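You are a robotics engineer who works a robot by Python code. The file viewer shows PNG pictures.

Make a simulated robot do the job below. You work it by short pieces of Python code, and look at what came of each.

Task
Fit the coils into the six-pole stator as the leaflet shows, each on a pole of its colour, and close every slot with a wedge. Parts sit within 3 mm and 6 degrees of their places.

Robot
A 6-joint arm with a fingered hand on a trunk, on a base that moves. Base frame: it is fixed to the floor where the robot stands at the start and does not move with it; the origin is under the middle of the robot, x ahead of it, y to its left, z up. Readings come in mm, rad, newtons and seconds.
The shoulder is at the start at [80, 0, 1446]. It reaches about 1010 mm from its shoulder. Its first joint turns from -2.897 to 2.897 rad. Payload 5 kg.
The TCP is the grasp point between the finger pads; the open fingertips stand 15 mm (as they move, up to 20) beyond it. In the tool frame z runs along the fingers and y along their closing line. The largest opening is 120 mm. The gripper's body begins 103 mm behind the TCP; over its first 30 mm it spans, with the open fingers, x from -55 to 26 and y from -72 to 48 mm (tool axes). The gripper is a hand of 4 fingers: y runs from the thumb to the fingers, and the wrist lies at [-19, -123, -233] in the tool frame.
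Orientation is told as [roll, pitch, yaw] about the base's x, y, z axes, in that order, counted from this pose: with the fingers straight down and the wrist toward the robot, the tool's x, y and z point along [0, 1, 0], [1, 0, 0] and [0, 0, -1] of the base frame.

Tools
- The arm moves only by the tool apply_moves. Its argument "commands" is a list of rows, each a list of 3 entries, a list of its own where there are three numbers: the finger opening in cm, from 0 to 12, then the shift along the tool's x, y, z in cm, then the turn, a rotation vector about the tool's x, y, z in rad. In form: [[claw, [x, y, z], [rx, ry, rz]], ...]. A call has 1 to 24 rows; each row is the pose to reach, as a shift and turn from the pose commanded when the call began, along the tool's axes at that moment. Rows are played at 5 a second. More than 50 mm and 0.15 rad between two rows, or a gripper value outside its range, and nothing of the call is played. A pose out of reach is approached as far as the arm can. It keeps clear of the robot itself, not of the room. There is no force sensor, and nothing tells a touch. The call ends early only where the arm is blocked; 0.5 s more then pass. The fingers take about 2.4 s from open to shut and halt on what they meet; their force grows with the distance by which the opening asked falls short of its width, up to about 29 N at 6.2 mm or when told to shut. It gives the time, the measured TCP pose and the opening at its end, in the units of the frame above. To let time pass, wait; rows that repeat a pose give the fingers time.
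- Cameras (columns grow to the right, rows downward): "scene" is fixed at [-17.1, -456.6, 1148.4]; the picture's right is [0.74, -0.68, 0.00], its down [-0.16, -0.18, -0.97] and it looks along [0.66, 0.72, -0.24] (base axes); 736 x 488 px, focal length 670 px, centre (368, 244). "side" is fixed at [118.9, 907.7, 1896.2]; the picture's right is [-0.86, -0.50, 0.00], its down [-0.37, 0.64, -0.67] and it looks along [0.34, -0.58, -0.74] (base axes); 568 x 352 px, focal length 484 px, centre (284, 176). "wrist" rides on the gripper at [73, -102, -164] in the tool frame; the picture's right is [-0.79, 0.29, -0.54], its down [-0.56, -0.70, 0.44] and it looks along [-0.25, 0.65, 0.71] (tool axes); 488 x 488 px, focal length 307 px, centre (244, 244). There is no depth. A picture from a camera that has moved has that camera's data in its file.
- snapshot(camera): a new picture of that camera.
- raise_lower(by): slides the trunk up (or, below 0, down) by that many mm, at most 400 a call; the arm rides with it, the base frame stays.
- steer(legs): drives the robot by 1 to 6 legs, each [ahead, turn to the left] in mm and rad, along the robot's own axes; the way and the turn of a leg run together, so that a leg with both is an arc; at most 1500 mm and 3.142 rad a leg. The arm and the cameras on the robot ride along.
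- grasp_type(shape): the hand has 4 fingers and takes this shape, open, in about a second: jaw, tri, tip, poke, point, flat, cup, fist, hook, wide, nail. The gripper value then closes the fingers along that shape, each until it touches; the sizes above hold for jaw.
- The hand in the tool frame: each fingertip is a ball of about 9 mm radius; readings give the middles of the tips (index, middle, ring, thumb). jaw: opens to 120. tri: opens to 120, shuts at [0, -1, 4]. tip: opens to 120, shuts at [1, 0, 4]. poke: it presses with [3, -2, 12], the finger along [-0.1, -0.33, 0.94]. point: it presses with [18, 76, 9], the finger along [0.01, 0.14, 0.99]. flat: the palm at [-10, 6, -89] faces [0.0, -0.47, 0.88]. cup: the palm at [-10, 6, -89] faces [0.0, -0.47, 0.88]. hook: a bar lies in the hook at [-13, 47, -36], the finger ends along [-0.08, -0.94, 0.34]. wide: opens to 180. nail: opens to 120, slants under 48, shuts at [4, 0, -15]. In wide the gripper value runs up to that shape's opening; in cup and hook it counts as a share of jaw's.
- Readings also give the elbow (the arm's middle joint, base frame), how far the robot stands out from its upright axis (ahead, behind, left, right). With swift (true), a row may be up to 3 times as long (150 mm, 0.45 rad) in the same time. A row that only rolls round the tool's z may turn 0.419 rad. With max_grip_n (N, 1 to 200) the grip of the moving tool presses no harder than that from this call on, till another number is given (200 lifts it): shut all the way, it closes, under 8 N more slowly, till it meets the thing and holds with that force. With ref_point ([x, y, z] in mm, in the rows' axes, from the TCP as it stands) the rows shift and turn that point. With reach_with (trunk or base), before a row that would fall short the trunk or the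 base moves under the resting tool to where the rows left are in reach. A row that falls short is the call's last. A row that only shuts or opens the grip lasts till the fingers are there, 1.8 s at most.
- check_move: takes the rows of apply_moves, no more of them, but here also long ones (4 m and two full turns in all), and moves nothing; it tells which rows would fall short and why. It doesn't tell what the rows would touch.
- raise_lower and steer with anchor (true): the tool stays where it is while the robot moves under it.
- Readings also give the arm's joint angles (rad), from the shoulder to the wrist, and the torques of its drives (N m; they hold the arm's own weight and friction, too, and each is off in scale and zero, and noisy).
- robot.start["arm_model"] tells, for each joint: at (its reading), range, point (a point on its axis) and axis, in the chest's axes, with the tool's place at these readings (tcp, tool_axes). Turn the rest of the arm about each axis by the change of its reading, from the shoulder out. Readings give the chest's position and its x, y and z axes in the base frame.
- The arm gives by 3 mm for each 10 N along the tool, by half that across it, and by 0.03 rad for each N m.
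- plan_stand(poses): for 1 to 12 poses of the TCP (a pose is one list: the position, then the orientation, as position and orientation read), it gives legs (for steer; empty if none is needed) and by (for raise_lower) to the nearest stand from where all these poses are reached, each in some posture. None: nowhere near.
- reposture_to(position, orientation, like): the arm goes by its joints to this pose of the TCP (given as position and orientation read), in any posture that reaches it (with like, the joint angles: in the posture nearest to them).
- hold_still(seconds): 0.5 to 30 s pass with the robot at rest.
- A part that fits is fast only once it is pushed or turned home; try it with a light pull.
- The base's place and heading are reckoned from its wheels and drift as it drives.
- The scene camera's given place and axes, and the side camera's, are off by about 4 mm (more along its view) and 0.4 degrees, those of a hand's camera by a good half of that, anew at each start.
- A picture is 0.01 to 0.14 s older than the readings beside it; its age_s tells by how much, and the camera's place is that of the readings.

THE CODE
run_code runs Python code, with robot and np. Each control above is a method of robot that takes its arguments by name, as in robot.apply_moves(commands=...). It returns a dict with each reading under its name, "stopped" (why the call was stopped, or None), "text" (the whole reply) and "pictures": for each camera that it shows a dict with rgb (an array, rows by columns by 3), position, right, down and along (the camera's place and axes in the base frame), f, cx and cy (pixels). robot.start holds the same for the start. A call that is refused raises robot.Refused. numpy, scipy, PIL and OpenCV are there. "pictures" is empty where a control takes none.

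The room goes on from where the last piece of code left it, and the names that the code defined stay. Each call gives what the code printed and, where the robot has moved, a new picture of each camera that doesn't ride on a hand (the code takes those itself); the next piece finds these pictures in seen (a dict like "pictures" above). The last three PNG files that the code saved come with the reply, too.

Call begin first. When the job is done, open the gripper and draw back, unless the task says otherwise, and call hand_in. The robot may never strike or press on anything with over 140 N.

Request:
begin()

```text
The code runs in /workdir/runs/start0.
t: 0.0
position: [426.9, 573.9, 1119.2]
orientation: [-0.001, 0.0, -0.001]
opening: 119.6
shape: jaw
fingertips: [[8.4, 68.4, 4.8], [-14.6, 68.2, 5.0], [-35.2, 69.1, -0.4], [-0.6, -68.6, 1.6]]
joint angles: [-1.187, 0.75, 0.0, 1.485, -0.628, -1.89, 0.878]
joint torques: [-2.81, 24.64, -1.3, 8.98, -1.12, 1.1, 0.14]
elbow: [197.9, 282.0, 1173.9]
trunk travel left (down, up): [-725.0, 115.0]
robot x, y, heading: [-1.5, -1.0, -0.002]
stands out: [519.0, 296.0, 664.0, 338.0]
chest position: [-0.3, 0.8, 1445.6]
chest axes: [[1.0, 0.0, -0.0001], [0.0, 1.0, -0.0002], [0.0001, 0.0002, 1.0]]
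at 0 s; pictures: scene, side
```

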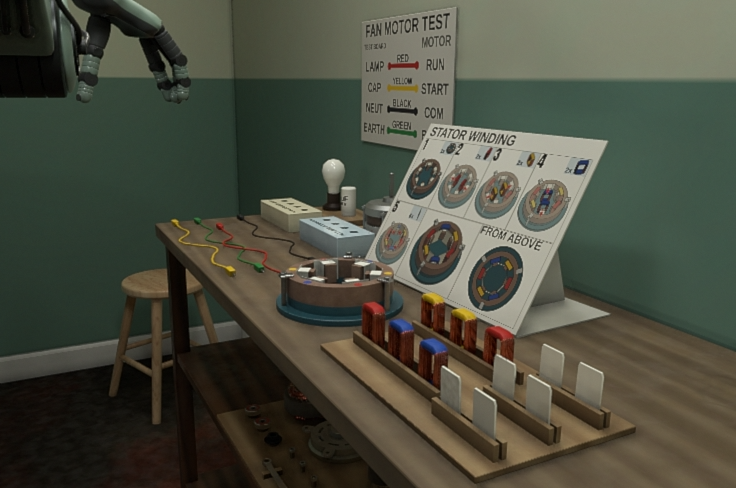

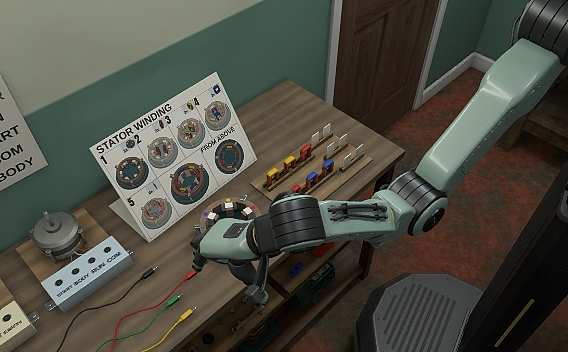

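```python
import numpy as np, cv2, time
from PIL import Image
print(robot.start.keys())
print(robot.start['arm_model'])
for k,v in robot.start['pictures'].items():
    print(k,{a:b for a,b in v.items() if a!='rgb'})
def save(rgb,name,box=None,s=1):
    im=Image.fromarray(np.asarray(rgb).astype(np.uint8))
    if box: im=im.crop(box)
    if s!=1: im=im.resize((int(im.width*s),int(im.height*s)),Image.BICUBIC)
    im.save(name)
P=robot.start['pictures']
save(P['scene']['rgb'],'a.png',(350,110,620,340),4)
save(P['scene']['rgb'],'b.png',(260,230,650,488),3)
r=robot.snapshot(camera='wrist')
print(r['text'])
save(r['pictures']['wrist']['rgb'],'c.png',s=2)
```

```text
dict_keys(['stopped', 'text', 't', 'position', 'orientation', 'opening', 'shape', 'fingertips', 'joint angles', 'joint torques', 'elbow', 'trunk travel left (down, up)', 'robot x, y, heading', 'stands out', 'chest position', 'chest axes', 'pictures', 'arm_model'])
{'at': [-1.18665, 0.74997, 0.0, 1.4844, -0.62797, -1.89072, 0.8779], 'range': [[-2.86234, 2.86234], [-1.15192, 2.16421], [0.0, 0.0], [0.03491, 2.56563], [-2.86234, 2.86234], [-2.00713, 2.00713], [-3.00197, 3.00197]], 'point': [[79.9, -0.3, 105.1], [79.9, -0.3, 0.1], [111.1, 76.9, -89.3], [194.6, 283.3, -271.3], [235.6, 384.8, -234.8], [303.8, 553.6, -92.4], [345.9, 553.6, -148.3]], 'axis': [[0.0001, 0.0002, -1.0], [0.9271, -0.3748, 0.0], [0.0, 0.0, 0.0], [0.9271, -0.3748, 0.0], [0.2952, 0.7301, 0.6162], [0.6146, -0.6389, 0.4626], [0.6016, 0.0003, -0.7988]], 'slides': [False, False, False, False, False, False, False], 'tcp': [426.7, 573.1, -325.4], 'tool_axes': [[0.0001, 1.0, 0.0004], [1.0, -0.0001, -0.0003], [-0.0003, 0.0004, -1.0]]}
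scene {'position': array([ -17.1, -456.6, 1148.4]), 'right': array([ 0.7374, -0.6755,  0.    ]), 'down': array([-0.1613, -0.1761, -0.9711]), 'along': array([ 0.6559,  0.7161, -0.2388]), 'f': 670.4, 'cx': 368.0, 'cy': 244.0, 'age_s': 0.078}
wrist {'position': array([ 326.3,  647. , 1285.2]), 'right': array([ 0.2866, -0.7901,  0.5418]), 'down': array([-0.701 , -0.5584, -0.4435]), 'along': array([ 0.653 , -0.2528, -0.7139]), 'f': 307.2, 'cx': 244.0, 'cy': 244.0, 'age_s': 0.044}
side {'position': array([ 118.9,  907.7, 1896.2]), 'right': array([-0.8642, -0.5031,  0.    ]), 'down': array([-0.3738,  0.642 , -0.6694]), 'along': array([ 0.3368, -0.5785, -0.7429]), 'f': 483.6, 'cx': 284.0, 'cy': 176.0, 'age_s': 0.116}
taken
at 0 s; pictures: a.png, b.png, c.png
```

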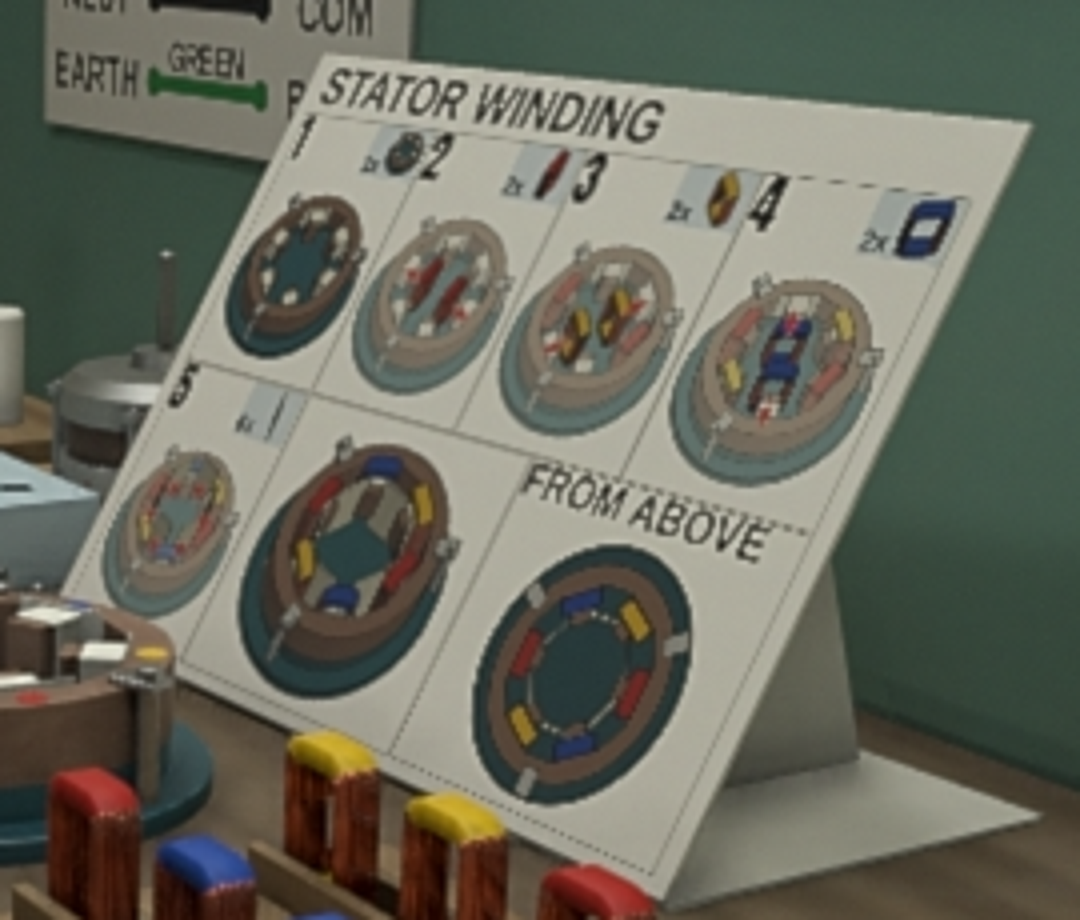

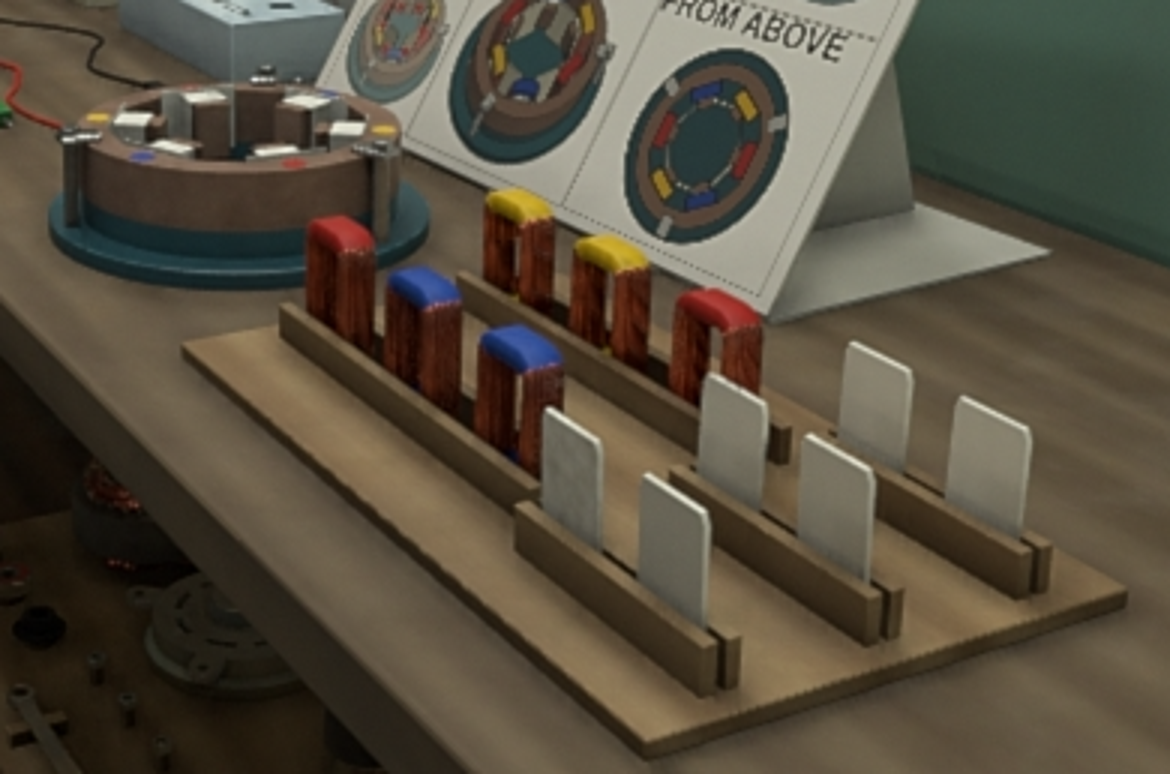

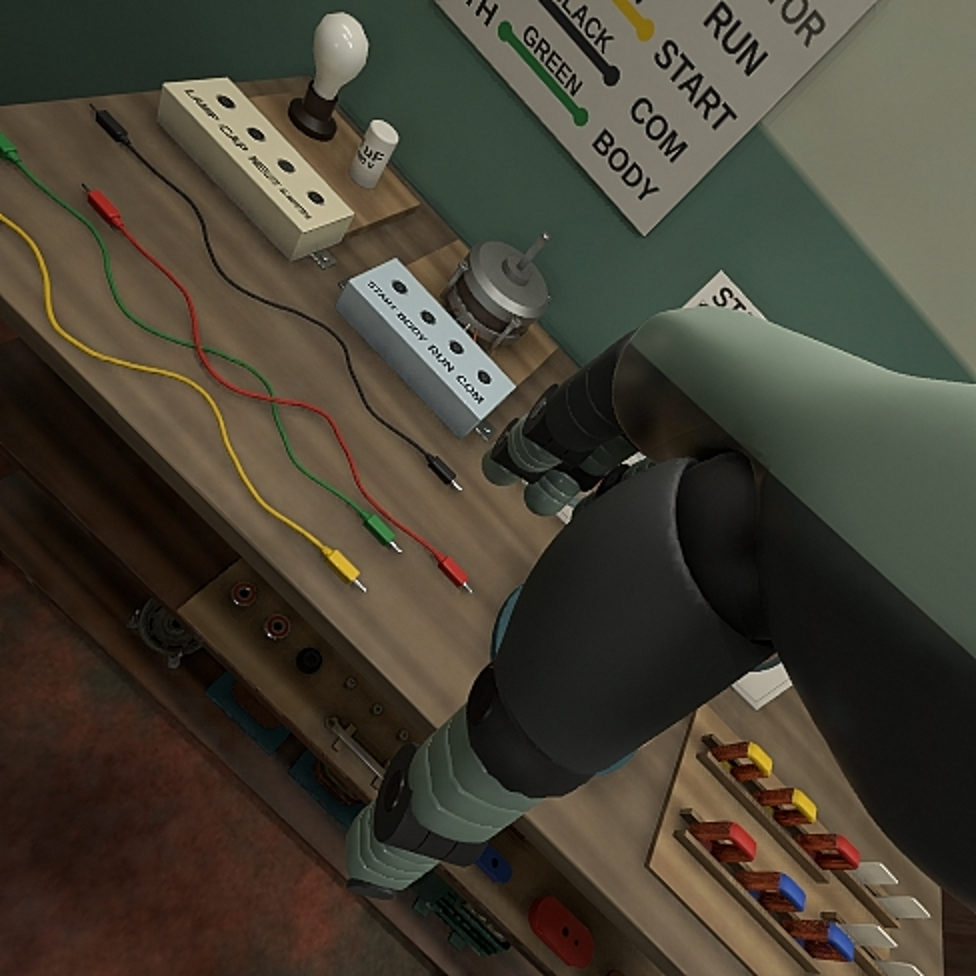

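```python
from scipy.spatial.transform import Rotation as Rot
R0=np.array([[0,1,0],[1,0,0],[0,0,-1.]]).T
def o2R(o): return Rot.from_euler('xyz',o).as_matrix()@R0
def R2o(R): return Rot.from_matrix(R@R0.T).as_euler('xyz')
def ray(c,u,v):
    d=np.array(c['along'])+(u-c['cx'])/c['f']*np.array(c['right'])+(v-c['cy'])/c['f']*np.array(c['down'])
    return np.array(c['position'],float),d/np.linalg.norm(d)
def proj(c,p):
    d=np.asarray(p,float)-c['position']
    z=d@c['along']
    return np.stack([c['cx']+c['f']*(d@c['right'])/z,c['cy']+c['f']*(d@c['down'])/z],-1)
def onz(c,u,v,z):
    o,d=ray(c,u,v); return o+d*(z-o[2])/d[2]
def tri(obs):
    A=np.zeros((3,3));b=np.zeros(3);rs=[]
    for c,u,v in obs:
        o,d=ray(c,u,v);M=np.eye(3)-np.outer(d,d);A+=M;b+=M@o;rs.append((o,M))
    p=np.linalg.solve(A,b)
    return p,[round(float(np.linalg.norm(M@(p-o))),1) for o,M in rs]
np.set_printoptions(precision=2,suppress=True,linewidth=150)
save(P['side']['rgb'],'a.png',(80,60,280,260),5)
save(P['side']['rgb'],'b.png',(230,100,410,230),6)
W0=r['pictures']['wrist']
# red coil top near
print(tri([(P['scene'],373,307),(P['side'],297,188),(W0,370,418)]))
print(tri([(P['scene'],433,298),(P['side'],273,172),(W0,380,379)]))
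print(tri([(P['scene'],499,332),(P['side'],305,147),(W0,424,425)]))
print(tri([(P['scene'],321,345),(W0,323,433)]))
```

```text
(array([534.23, 134.38, 866.36]), [1.3, 7.4, 7.4])
(array([621.72, 111.29, 865.41]), [0.9, 3.1, 2.8])
(array([587.61, -23.51, 865.84]), [2.3, 4.3, 2.3])
(array([494.23, 194.98, 807.34]), [1.4, 1.4])
at 0 s; pictures: a.png, b.png
```

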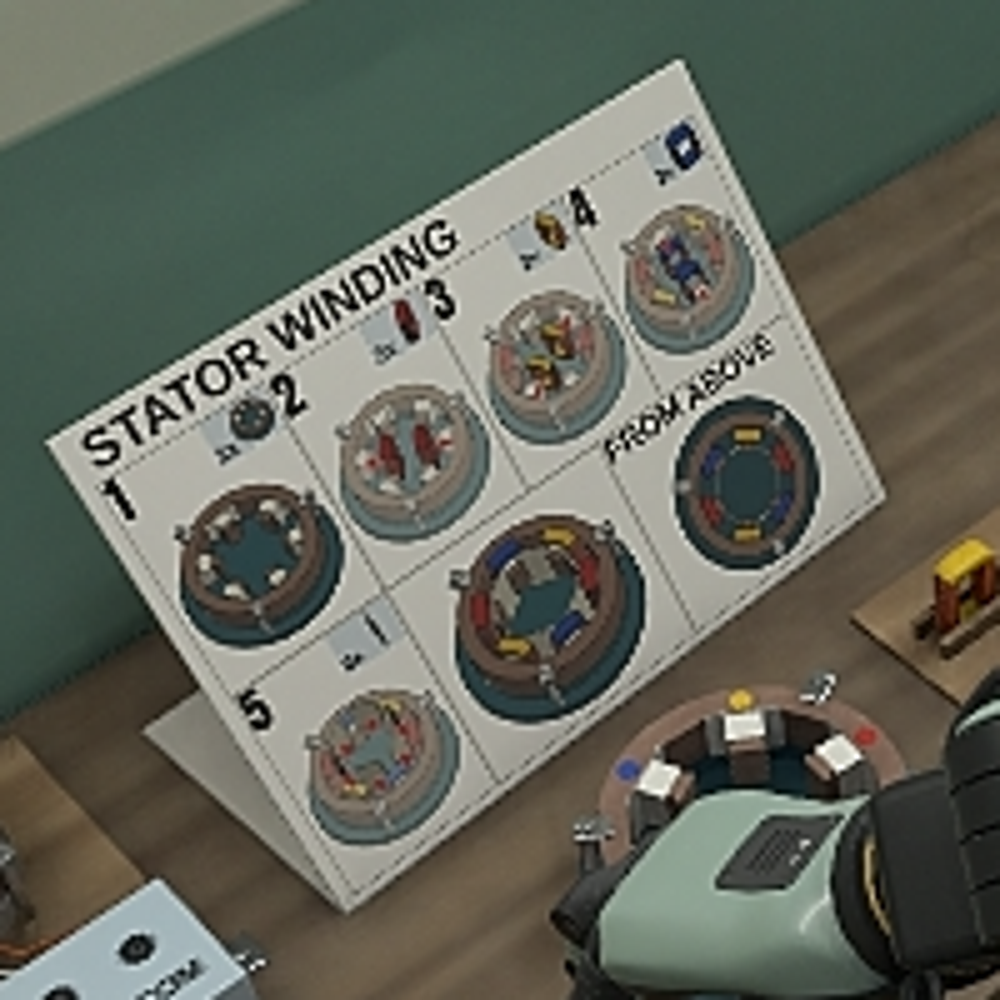

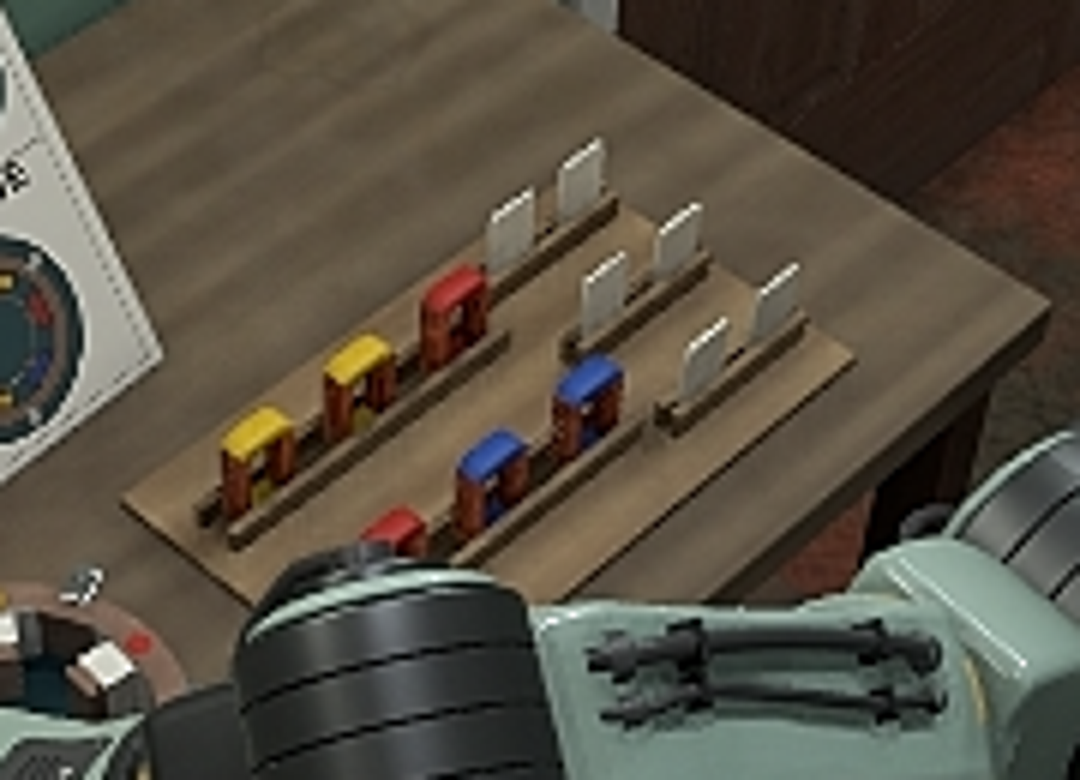

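```python
S,D=P['scene'],P['side']
print('yellow dot',tri([(S,387.5,273.5),(D,228,200)]))
print('red dot',tri([(S,357.7,284.5),(D,253.3,207.2)]))
print('leaf TL',tri([(S,431,123.5),(D,89,148),(W0,361,135)]))
print('leaf TR',tri([(S,608,140.5),(D,216.3,71.5)]))
print('leaf BR',tri([(S,516,335),(D,257.3,159.3)]))
print('leaf BL',tri([(S,364,259),(D,149.5,242.5)]))
for n,(u,v) in dict(y2=(292,269.5),b=(307.5,282.3),r=(357.7,284.5),y=(387.5,273.5),b2=(368,261.5)).items(): print(n,onz(S,u,v,852))
print(robot.check_move.__doc__)
```

```text
yellow dot (array([677.21, 255.39, 857.94]), [1.3, 1.3])
red dot (array([603.12, 241.66, 858.63]), [0.9, 0.9])
leaf TL (array([ 952.86,  423.72, 1066.76]), [1.0, 2.6, 2.9])
leaf TR (array([ 865.37,   11.27, 1066.06]), [0.8, 0.8])
leaf BR (array([718.15,  43.14, 807.98]), [1.6, 1.6])
leaf BL (array([802.18, 452.61, 816.26]), [3.1, 3.1])
y2 [591.49 388.28 852.  ]
b [567.22 315.93 852.  ]
r [615.45 256.68 852.  ]
y [688.55 268.47 852.  ]
b2 [714.16 341.77 852.  ]
None
at 0 s; pictures: none, as the robot has not moved
```

```python
class St: pass
G=St()
G.p=np.array(robot.start['position'],float); G.R=o2R(robot.start['orientation']); G.open=120.; G.last=robot.start
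Rm=o2R(robot.start['orientation'])
RC=Rm.T@np.stack([W0['right'],W0['down'],W0['along']],1); PC=Rm.T@(W0['position']-G.p)
print(RC,PC)
def meas(r=None):
    r=r or G.last
    return np.array(r['position'],float),o2R(r['orientation'])
def sync(r=None):
    if r is not None: G.last=r
    G.p,G.R=meas()
def Rz(deg): return Rot.from_euler('z',deg,degrees=True).as_matrix()
def Rdown(yaw): return Rz(yaw)@R0
def rows_for(poses):
    rows=[]
    for p,R,o in poses:
        rows.append([float(o)/10,[float(x) for x in G.R.T@(np.asarray(p)-G.p)/10],[float(x) for x in Rot.from_matrix(G.R.T@R).as_rotvec()]])
    return rows
def status(tag=''):
    r=G.last;p,R=meas()
    print(tag,'t',r['t'],'pos',p,'ori',np.degrees(r['orientation']),'open',r['opening'],'dp',p-G.p,'dR',np.degrees(Rot.from_matrix(R@G.R.T).as_rotvec()),'stopped',r['stopped'])
def play(poses,quiet=False,**kw):
    for i in range(0,len(poses),24):
        ch=poses[i:i+24]
        r=robot.apply_moves(commands=rows_for(ch),**kw)
        G.last=r;G.p=np.array(ch[-1][0],float);G.R=ch[-1][1];G.open=ch[-1][2]
        if r['stopped']:
            status('STOP');print(r['text']);sync();return False
    if not quiet: status()
    return True
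def interp(p0,Ra,p1,Rb,o,step=40,astep=0.13):
    rv=Rot.from_matrix(Rb@Ra.T).as_rotvec()
    n=int(max(1,np.ceil(np.linalg.norm(p1-p0)/step),np.ceil(np.linalg.norm(rv)/astep)))
    return [(p0+(p1-p0)*k/n,Rot.from_rotvec(rv*k/n).as_matrix()@Ra,o) for k in range(1,n+1)]
def goto(p=None,R=None,o=None,step=40,astep=0.13,hold=0,**kw):
    p=G.p.copy() if p is None else np.array(p,float);R=G.R if R is None else R;o=G.open if o is None else o
    ps=interp(G.p,G.R,p,R,o,step,astep)
    return play(ps+[ps[-1]]*hold,**kw)
def check(p,R):
    r=robot.check_move(commands=rows_for([(p,R,G.open)]));print(r['text'])
SN=[]
def snap(cam='wrist'):
    r=robot.snapshot(camera=cam);c=r['pictures'][cam]
    c['tcp']=meas(r) if 'position' in r else meas();c['id']=len(SN);SN.append(c);return c
def look_pose(target,dist,R,uv=(150,150)):
    d=RC@np.array([(uv[0]-244)/307.2,(uv[1]-244)/307.2,1]);d/=np.linalg.norm(d)
    return np.array(target)-R@d*dist-R@PC
R=Rdown(-25)
p=look_pose([835,232,940],380,R,(150,150));print(p)
check(p,R)
```

```text
[[-0.79 -0.56 -0.25]
 [ 0.29 -0.7   0.65]
 [-0.54  0.44  0.71]] [  72.83 -100.67 -166.07]
[ 625.24  187.36 1033.34]
every row is in reach
fingertips at the last pose, as now bent (base frame): [[690.0, 166.0, 1030.0], [682.0, 145.0, 1029.0], [673.0, 125.0, 1034.0], [563.0, 216.0, 1032.0]]
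at 0 s; pictures: scene, side
```

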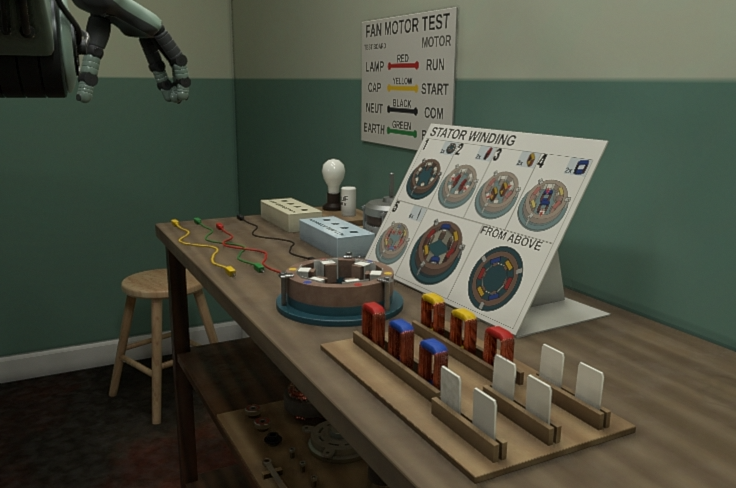

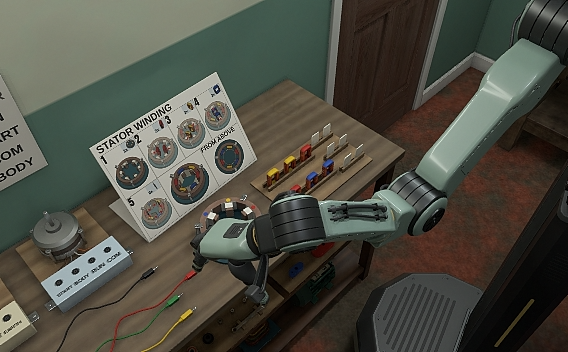

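```python
goto(p,R)
print(G.last['text'])
c=snap();save(c['rgb'],'a.png',s=2)
```

```text
t 3.0 pos [ 624.3  187.5 1034.6] ori [  0.29   0.23 -25.04] open 119.7 dp [-0.94  0.14  1.26] dR [ 0.36  0.09 -0.04] stopped None
t: 3.0
position: [624.3, 187.5, 1034.6]
orientation: [0.005, 0.004, -0.437]
opening: 119.7
shape: jaw
fingertips: [[8.4, 68.4, 4.8], [-14.6, 68.2, 5.0], [-35.2, 69.1, -0.4], [-0.6, -68.6, 1.6]]
joint angles: [-0.476, 0.391, 0.0, 1.859, -0.504, -1.789, 0.686]
joint torques: [-2.84, 17.29, -1.34, 9.47, -1.03, 1.35, 0.19]
elbow: [249.2, 88.9, 1087.9]
joints allow a turn about the tool's z of: [0.524, -2.094]
trunk travel left (down, up): [-725.0, 115.0]
robot x, y, heading: [-1.5, -1.0, -0.002]
stands out: [707.0, 296.0, 338.0, 338.0]
chest position: [-0.7, 1.3, 1445.6]
chest axes: [[1.0, 0.0, 0.0003], [0.0, 1.0, -0.0006], [-0.0003, 0.0006, 1.0]]
at 3 s; pictures: scene, side, a.png
```

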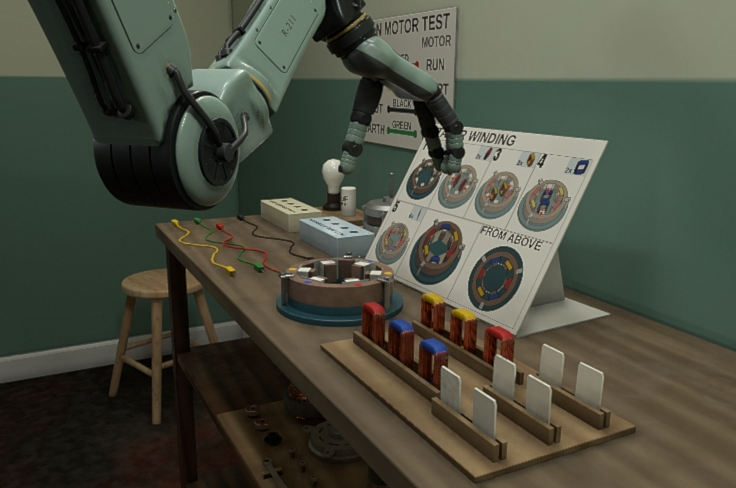

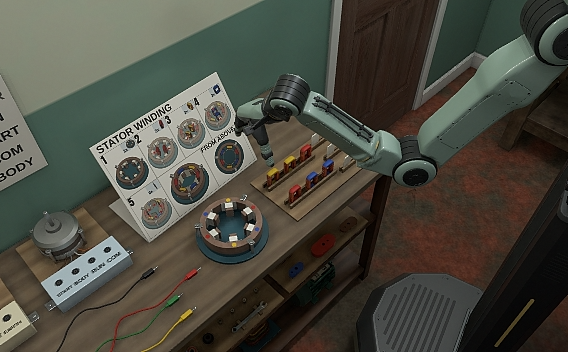

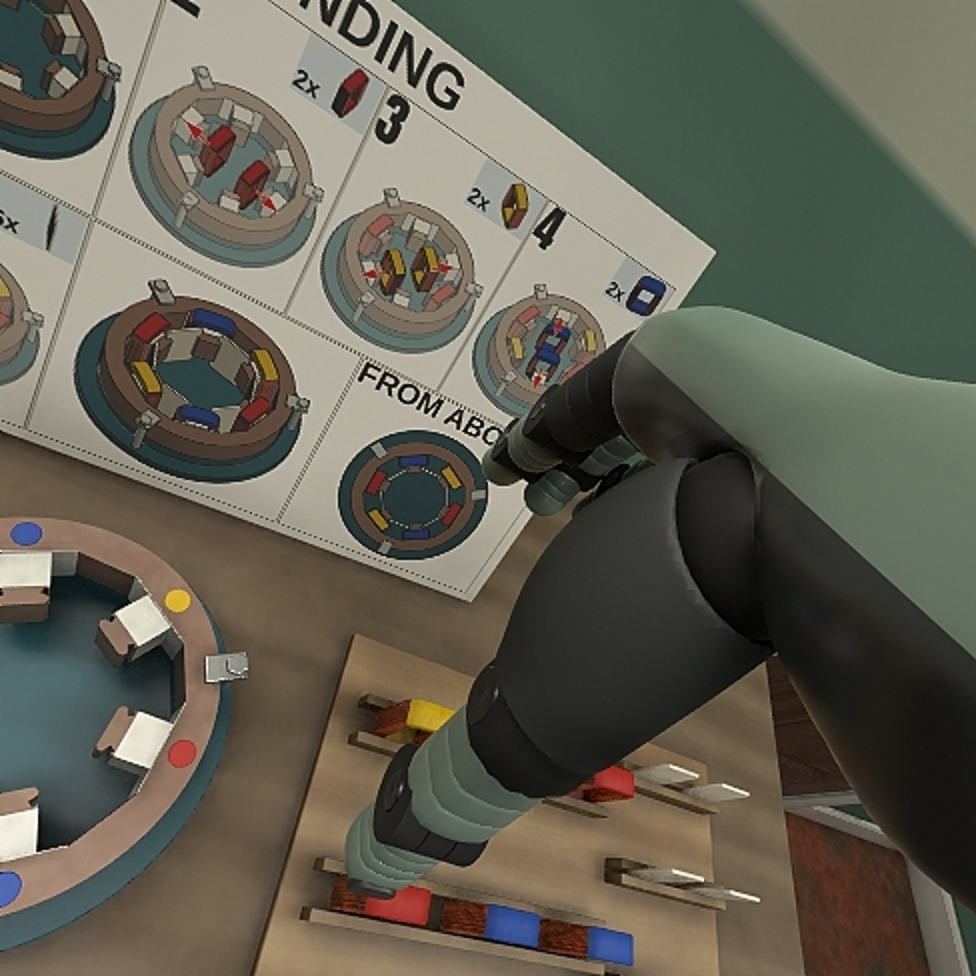

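```python
goto([640,370,1010],Rdown(-25))
c=snap();save(c['rgb'],'a.png',s=2)
save(c['rgb'],'b.png',(0,0,300,300),4)
```

```text
t 4.6 pos [ 638.5  368.9 1012. ] ori [  0.29   0.11 -25.04] open 119.7 dp [-1.5 -1.1  2. ] dR [ 0.31 -0.02 -0.04] stopped None
at 5 s; pictures: scene, side, a.png, b.png
```

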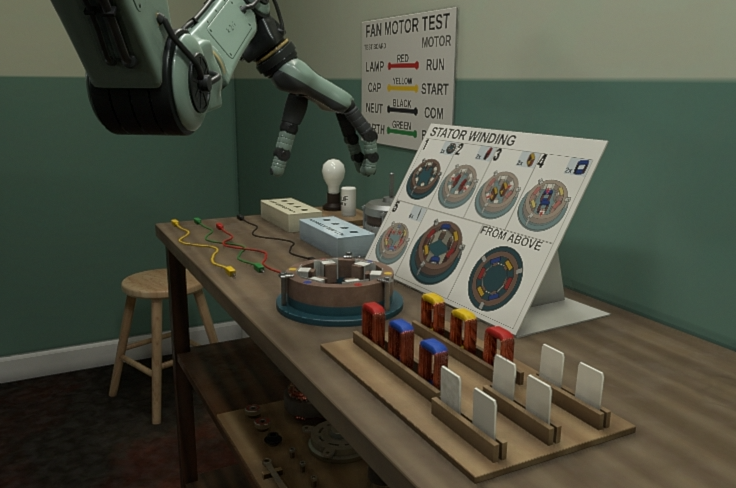

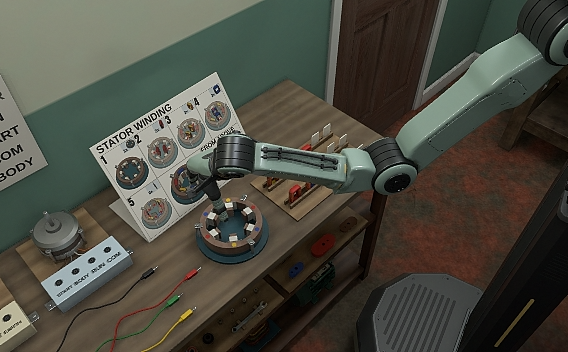

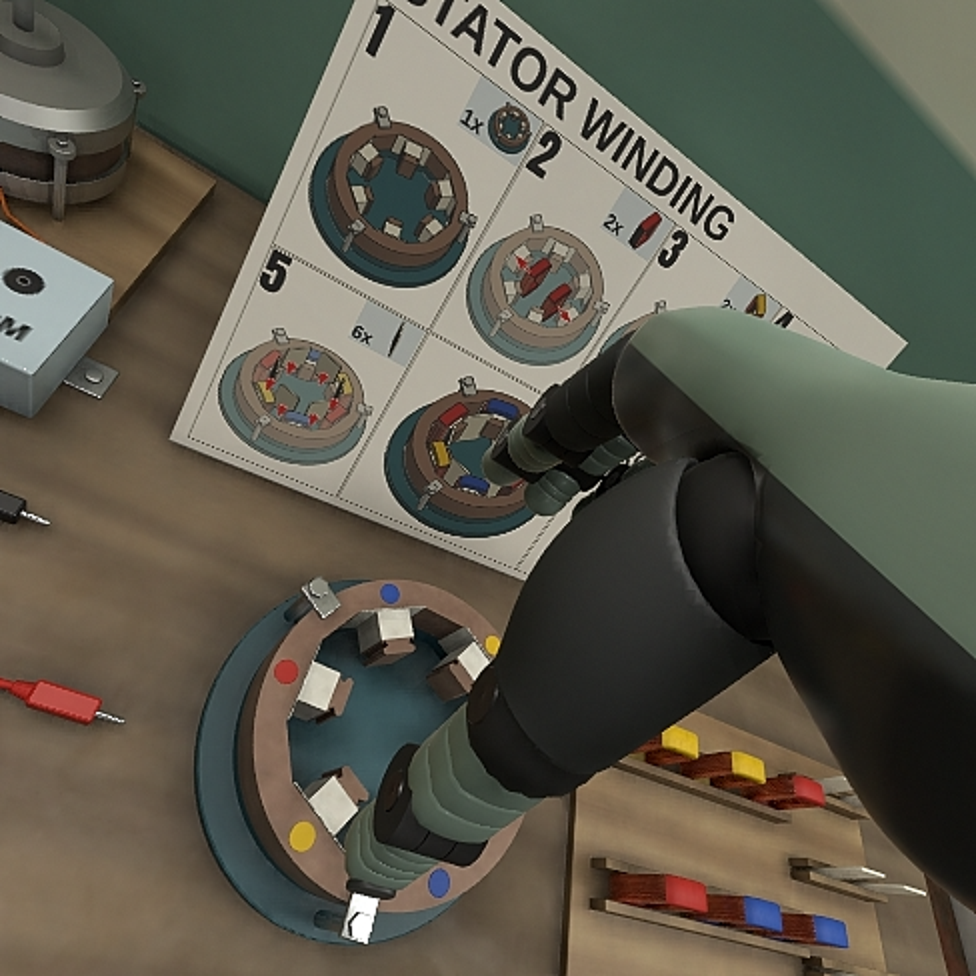

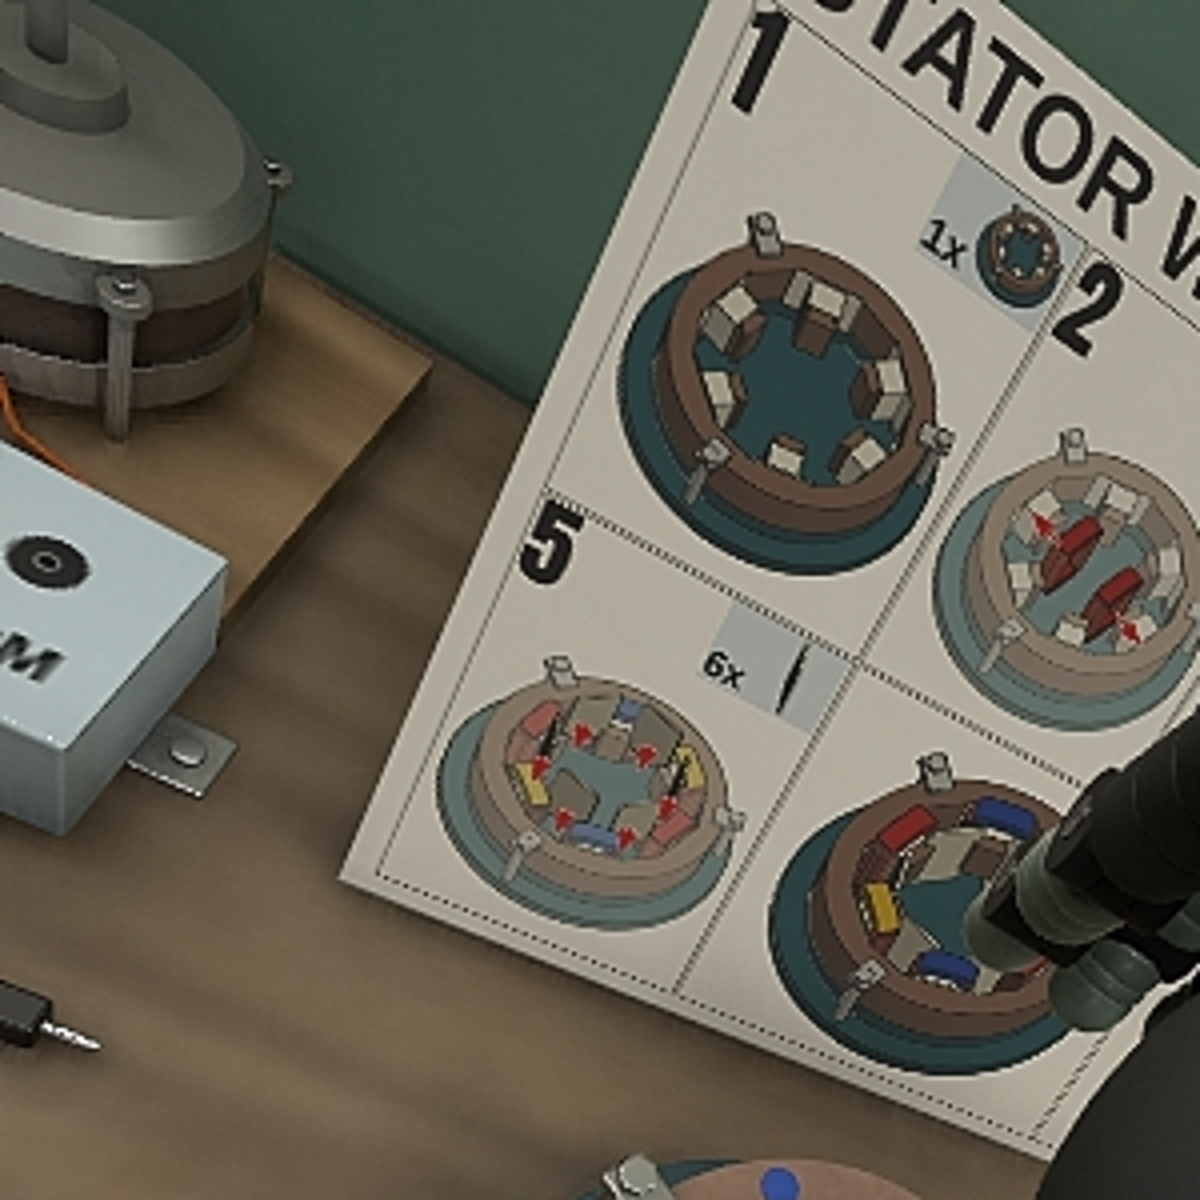

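```python
AM=robot.start['arm_model']
from scipy.optimize import least_squares
def fk(q,chest=np.array([0,0,1445.6]),pts=False):
    Rr=np.eye(3);t=np.zeros(3);PT=[]
    for i in range(7):
        ax=np.array(AM['axis'][i]);pt=np.array(AM['point'][i])
        PT.append(Rr@pt+t+chest)
        if i==2: continue
        Ri=Rot.from_rotvec(ax/np.linalg.norm(ax)*(q[i]-AM['at'][i])).as_matrix()
        t=t+Rr@(pt-Ri@pt);Rr=Rr@Ri
    p=Rr@np.array(AM['tcp'])+t+chest;R=Rr@np.array(AM['tool_axes']).T
    return (p,R,PT) if pts else (p,R)
print(fk(G.last['joint angles'],np.array(G.last['chest position']))[0],G.last['position'])
LO=np.array(AM['range'])[:,0];HI=np.array(AM['range'])[:,1]
def ik(p,R,q0,chest=np.array([0,0,1445.6])):
    idx=[0,1,3,4,5,6]
    def f(x):
        q=np.zeros(7);q[idx]=x;pp,RR=fk(q,chest)
        return np.r_[pp-p,300*Rot.from_matrix(RR@R.T).as_rotvec()]
    s=least_squares(f,np.array(q0)[idx]);q=np.zeros(7);q[idx]=s.x
    return q,np.linalg.norm(s.fun),min((q-LO)[idx].min(),(HI-q)[idx].min())
for ch in (1445.6,1545):
  print(ch)
  for sgn in (1,-1):
    q=G.last['joint angles']
    for yaw in range(-20,-20+sgn*201,sgn*20):
        q,e,m=ik(np.array([630,315,870.]),Rdown(yaw),q,np.array([0,0,ch]))
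        print(yaw,q,round(e,1),round(m,2),fk(q,np.array([0,0,ch]),True)[2][3])
print(c['tcp'][0],robot.snapshot(camera='wrist').keys())
```

```text
[ 639.7   367.52 1011.39] [638.5, 368.9, 1012.0]
1445.6
-20 [-0.67  0.43  0.    1.29 -0.55 -1.37  1.03] 0.0 0.63 [ 239.9   126.47 1091.34]
0 [-0.61  0.36  0.    1.4  -0.37 -1.23  0.64] 0.0 0.78 [ 226.64  101.33 1077.76]
20 [-0.52  0.33  0.    1.44 -0.12 -1.14  0.19] 0.0 0.87 [ 226.09   84.18 1073.23]
40 [-0.44  0.35  0.    1.41  0.17 -1.14 -0.28] 0.0 0.87 [ 239.96   75.34 1077.05]
60 [-0.38  0.42  0.    1.3   0.41 -1.22 -0.72] 0.0 0.79 [ 267.36   73.53 1089.83]
80 [-0.34  0.53  0.    1.13  0.57 -1.34 -1.1 ] 0.0 0.66 [ 304.96   78.07 1113.36]
100 [-0.32  0.67  0.    0.87  0.64 -1.46 -1.47] 0.0 0.55 [ 349.46   89.86 1151.68]
120 [-0.33  0.92  0.    0.37  0.64 -1.46 -1.88] 0.0 0.34 [ 409.    114.1  1231.59]
140 [-0.37  1.02  0.    0.21  0.55 -1.53 -2.18] 23.6 0.17 [ 422.72  131.17 1265.62]
160 [-0.41  1.04  0.    0.21  0.43 -1.63 -2.44] 43.6 0.17 [ 419.34  147.09 1271.65]
180 [-0.46  1.05  0.    0.21  0.28 -1.72 -2.7 ] 56.5 0.17 [ 412.96  165.33 1275.76]
-20 [-0.67  0.43  0.    1.29 -0.55 -1.37  1.03] 0.0 0.63 [ 239.9   126.47 1091.34]
-40 [-0.71  0.54  0.    1.11 -0.64 -1.53  1.39] 0.0 0.47 [ 263.65  156.91 1115.91]
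-60 [-0.72  0.69  0.    0.84 -0.63 -1.65  1.75] 0.0 0.35 [ 297.2   189.46 1155.85]
-80 [-0.7   1.    0.    0.21 -0.55 -1.57  2.2 ] 0.4 0.17 [ 357.27  235.31 1259.16]
-100 [-0.67  1.02  0.    0.21 -0.41 -1.67  2.46] 25.5 0.17 [ 367.63  228.22 1266.17]
-120 [-0.63  1.04  0.    0.21 -0.25 -1.74  2.73] 44.9 0.17 [ 379.75  216.92 1272.07]
-140 [-0.57  1.05  0.    0.21 -0.08 -1.77  3.01] 57.2 -0.01 [ 392.24  201.9  1275.99]
-160 [-0.52  1.05  0.    0.21  0.1  -1.76  3.3 ] 61.1 -0.3 [ 403.69  184.2  1277.3 ]
-180 [-0.46  1.05  0.    0.21  0.28 -1.72  3.58] 56.5 -0.58 [ 412.95  165.33 1275.76]
-200 [-0.41  1.04  0.    0.21  0.43 -1.63  3.85] 43.6 -0.84 [ 419.34  147.09 1271.65]
-220 [-0.37  1.02  0.    0.21  0.55 -1.53  4.1 ] 23.6 -1.1 [ 422.72  131.17 1265.62]
1545
-20 [-0.67  0.47  0.    0.93 -0.61 -1.11  1.22] 0.0 0.9 [ 250.51  134.87 1198.89]
0 [-0.61  0.38  0.    1.07 -0.44 -0.95  0.77] 0.0 1.04 [ 233.33  105.96 1181.22]
20 [-0.52  0.35  0.    1.12 -0.14 -0.84  0.23] 0.0 1.09 [ 231.74   87.43 1175.65]
40 [-0.44  0.37  0.    1.08  0.21 -0.84 -0.35] 0.0 1.05 [ 247.09   78.7  1180.34]
60 [-0.38  0.46  0.    0.95  0.49 -0.93 -0.87] 0.0 0.91 [ 279.35   78.24 1196.83]
80 [-0.33  0.61  0.    0.69  0.65 -1.05 -1.32] 0.0 0.66 [ 328.85   86.38 1232.45]
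100 [-0.33  0.86  0.    0.21  0.74 -1.07 -1.79] 10.2 0.17 [ 395.2   105.99 1307.34]
120 [-0.34  0.88  0.    0.21  0.66 -1.22 -2.02] 37.2 0.17 [ 399.04  112.72 1315.72]
140 [-0.37  0.9   0.    0.21  0.56 -1.35 -2.25] 60.9 0.17 [ 400.29  124.19 1323.53]
160 [-0.41  0.92  0.    0.21  0.42 -1.46 -2.49] 79.5 0.17 [ 398.51  139.17 1329.98]
180 [-0.46  0.93  0.    0.21  0.27 -1.53 -2.74] 91.5 0.17 [ 393.43  156.22 1334.29]
-20 [-0.67  0.47  0.    0.93 -0.61 -1.11  1.22] 0.0 0.9 [ 250.51  134.87 1198.89]
-40 [-0.71  0.62  0.    0.66 -0.68 -1.24  1.62] 0.0 0.62 [ 284.25  174.54 1237.02]
-60 [-0.71  0.86  0.    0.21 -0.66 -1.26  2.03] 12.5 0.17 [ 331.55  218.15 1308.04]
-80 [-0.7   0.88  0.    0.21 -0.55 -1.39  2.26] 39.4 0.17 [ 339.58  217.66 1316.4 ]
-100 [-0.67  0.9   0.    0.21 -0.41 -1.49  2.5 ] 62.7 0.17 [ 350.29  212.56 1324.14]
-120 [-0.62  0.92  0.    0.21 -0.25 -1.56  2.75] 80.8 0.17 [ 362.37  203.1  1330.43]
-140 [-0.57  0.93  0.    0.21 -0.08 -1.59  3.01] 92.2 -0.01 [ 374.46  189.8  1334.54]
-160 [-0.52  0.94  0.    0.21  0.1  -1.58  3.28] 95.8 -0.28 [ 385.19  173.68 1335.89]
-180 [-0.46  0.93  0.    0.21  0.27 -1.53  3.54] 91.5 -0.54 [ 393.43  156.22 1334.29]
-200 [-0.41  0.92  0.    0.21  0.42 -1.46  3.79] 79.5 -0.79 [ 398.51  139.17 1329.98]
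-220 [-0.37  0.9   0.    0.21  0.56 -1.35  4.03] 60.9 -1.03 [ 400.29  124.19 1323.53]
[ 638.5  368.9 1012. ] dict_keys(['stopped', 'text', 'taken', 'pictures'])
at 5 s; pictures: none, as the robot has not moved
```

```python
goto([560,250,1010],Rdown(45),hold=2)
ims=[];ims2=[]
for sh,o in (('tip',45),('tip',3),('nail',15),('tri',15)):
    r=robot.grasp_type(shape=sh);G.last=r;G.open=120
    goto(o=o,hold=3)
    print(sh,G.last['fingertips'])
    c=snap();s=snap('scene')
    ims.append(c['rgb']);u,v=proj(s,G.p).astype(int)
    ims2.append(np.array(Image.fromarray(s['rgb']).crop((u-80,v-120,u+80,v+40)).resize((488,488),Image.BICUBIC)))
save(np.vstack([np.hstack(ims[:2]),np.hstack(ims[2:])]),'a.png')
save(np.vstack([np.hstack(ims2[:2]),np.hstack(ims2[2:])]),'b.png')
```

```text
t 7.2 pos [ 561.7  249.  1009.5] ori [-0.17 -0.17 45.15] open 119.7 dp [ 1.7 -1.  -0.5] dR [ 0.   -0.24  0.15] stopped None
 t 10.7 pos [ 562.   248.8 1009.5] ori [-0.06 -0.17 45.03] open 45.3 dp [ 2.  -1.2 -0.5] dR [ 0.08 -0.16  0.03] stopped None
tip [[-0.5, 31.4, 4.5], [-10.8, -3.9, -55.6], [-33.1, -7.5, -65.0], [0.9, -32.0, 4.2]]
 t 16.2 pos [ 562.   248.8 1009.5] ori [-0.06 -0.17 45.03] open 3.0 dp [ 2.  -1.2 -0.5] dR [ 0.08 -0.16  0.03] stopped None
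tip [[2.0, 11.0, 5.5], [-10.8, -3.9, -55.6], [-33.1, -7.5, -65.0], [0.0, -11.4, 4.1]]
 t 20.2 pos [ 561.9  248.8 1009.5] ori [-0.06 -0.17 45.03] open 15.2 dp [ 1.9 -1.2 -0.5] dR [ 0.08 -0.16  0.03] stopped None
nail [[4.9, 17.4, -13.7], [-11.9, -4.2, -54.1], [-33.1, -7.5, -65.0], [2.9, -18.0, -17.2]]
 t 24.1 pos [ 562.   248.8 1009.5] ori [-0.06 -0.17 45.03] open 12.1 dp [ 2.  -1.2 -0.5] dR [ 0.08 -0.16  0.03] stopped None
tri [[11.0, 15.4, 4.6], [-10.8, 15.1, 4.6], [-32.9, -8.1, -65.8], [0.1, -14.8, 2.8]]
at 24 s; pictures: scene, side, a.png, b.png
```

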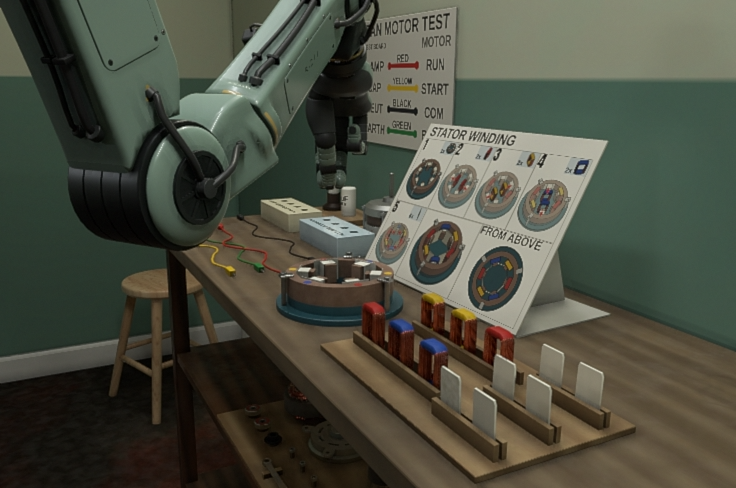

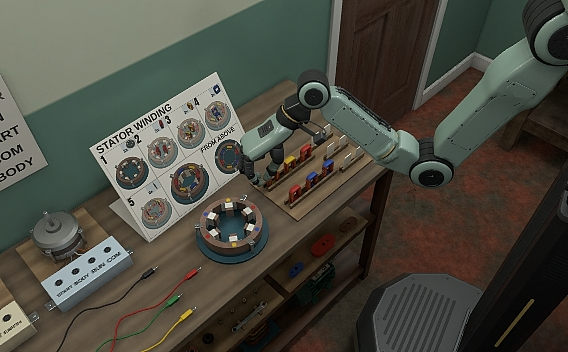

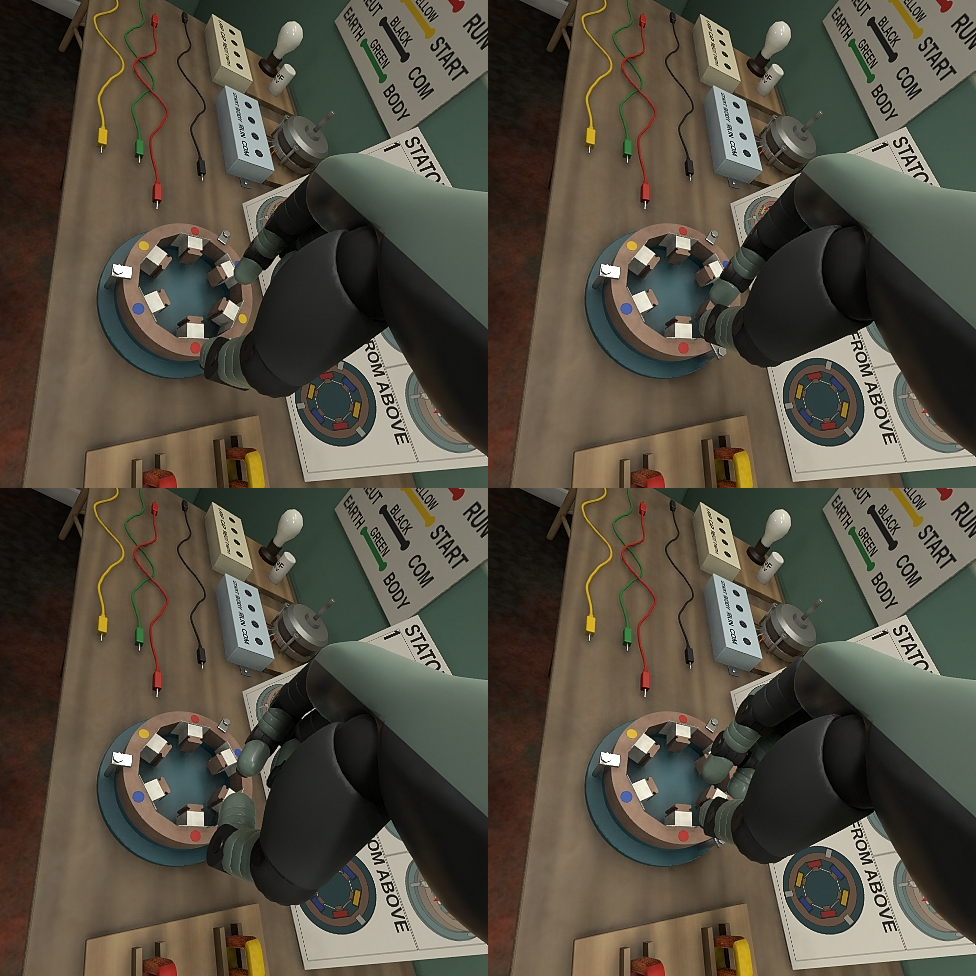

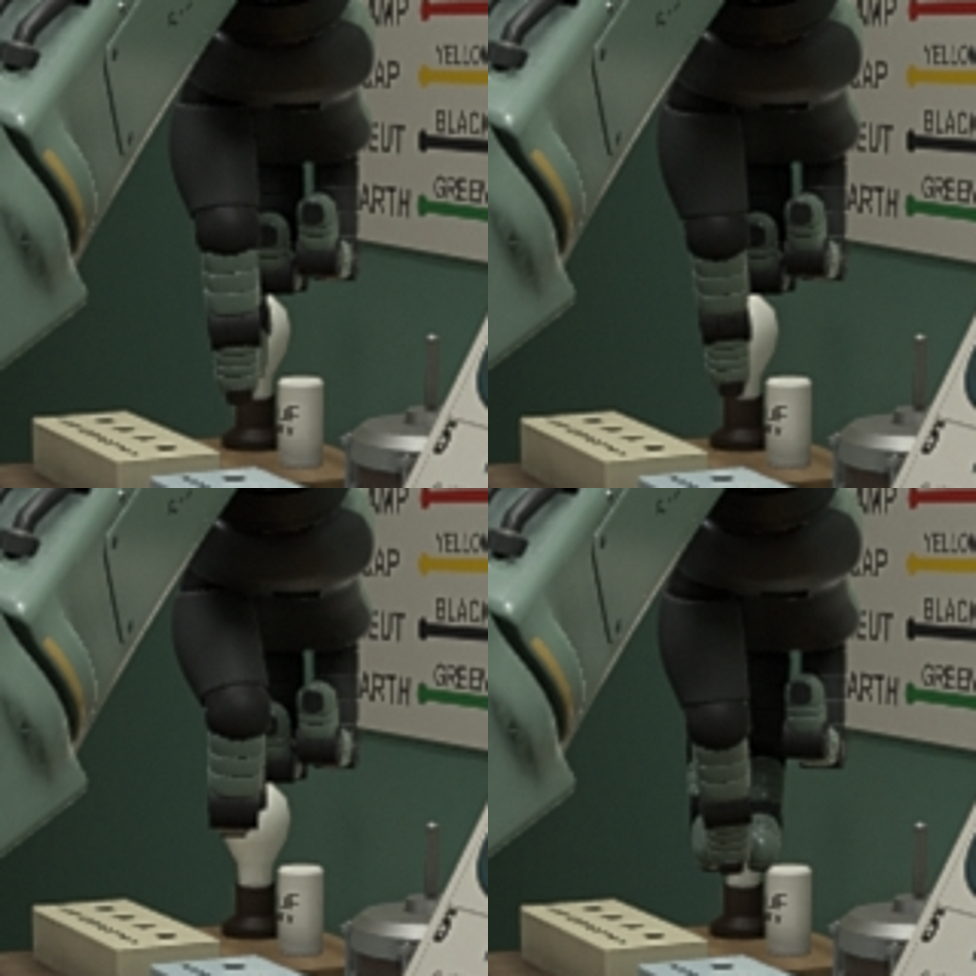

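```python
G.last=robot.grasp_type(shape='tip');G.open=120
goto(o=45,hold=1,quiet=True)
SV=[]
plan=[(40,260,(140,250),0),(70,260,(140,250),0),(100,270,(150,240),0),(70,330,(200,150),0),(10,260,(140,250),0),(-20,260,(140,250),0),(-50,270,(150,240),0),(-20,330,(200,150),0)]
for yaw,d,uv,_ in plan:
    R=Rdown(yaw);p=look_pose([630,315,858],d,R,uv)
    p[2]=max(p[2],925)
    print(yaw,p,ik(p,R,[-0.5,.4,0,1.4,0,-1.2,-(yaw-30)*0.022])[1:])
```

```text
40 [652.47 237.1  925.  ] (np.float64(2.3849252797172533e-13), np.float64(0.6828556100456857))
70 [688.41 258.77 925.  ] (np.float64(2.9839823044696344e-13), np.float64(0.604468451747636))
100 [709.41 280.64 925.  ] (np.float64(3.5680171401605786e-13), np.float64(0.373865810823405))
70 [654.11 138.4  925.  ] (np.float64(4.16838171913632e-13), np.float64(0.4195996215843707))
10 [610.51 236.3  925.  ] (np.float64(2.0391187831459863e-13), np.float64(0.6515683320032117))
-20 [573.77 256.59 925.  ] (np.float64(2.0605559889420878e-13), np.float64(0.4251510428901464))
-50 [544.05 305.06 925.  ] (np.float64(4.4470088690016536e-11), np.float64(0.12071253974700591))
-20 [453.4  290.89 925.  ] (np.float64(1.3084983160088172e-13), np.float64(0.2599275106968444))
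at 27 s; pictures: scene, side
```

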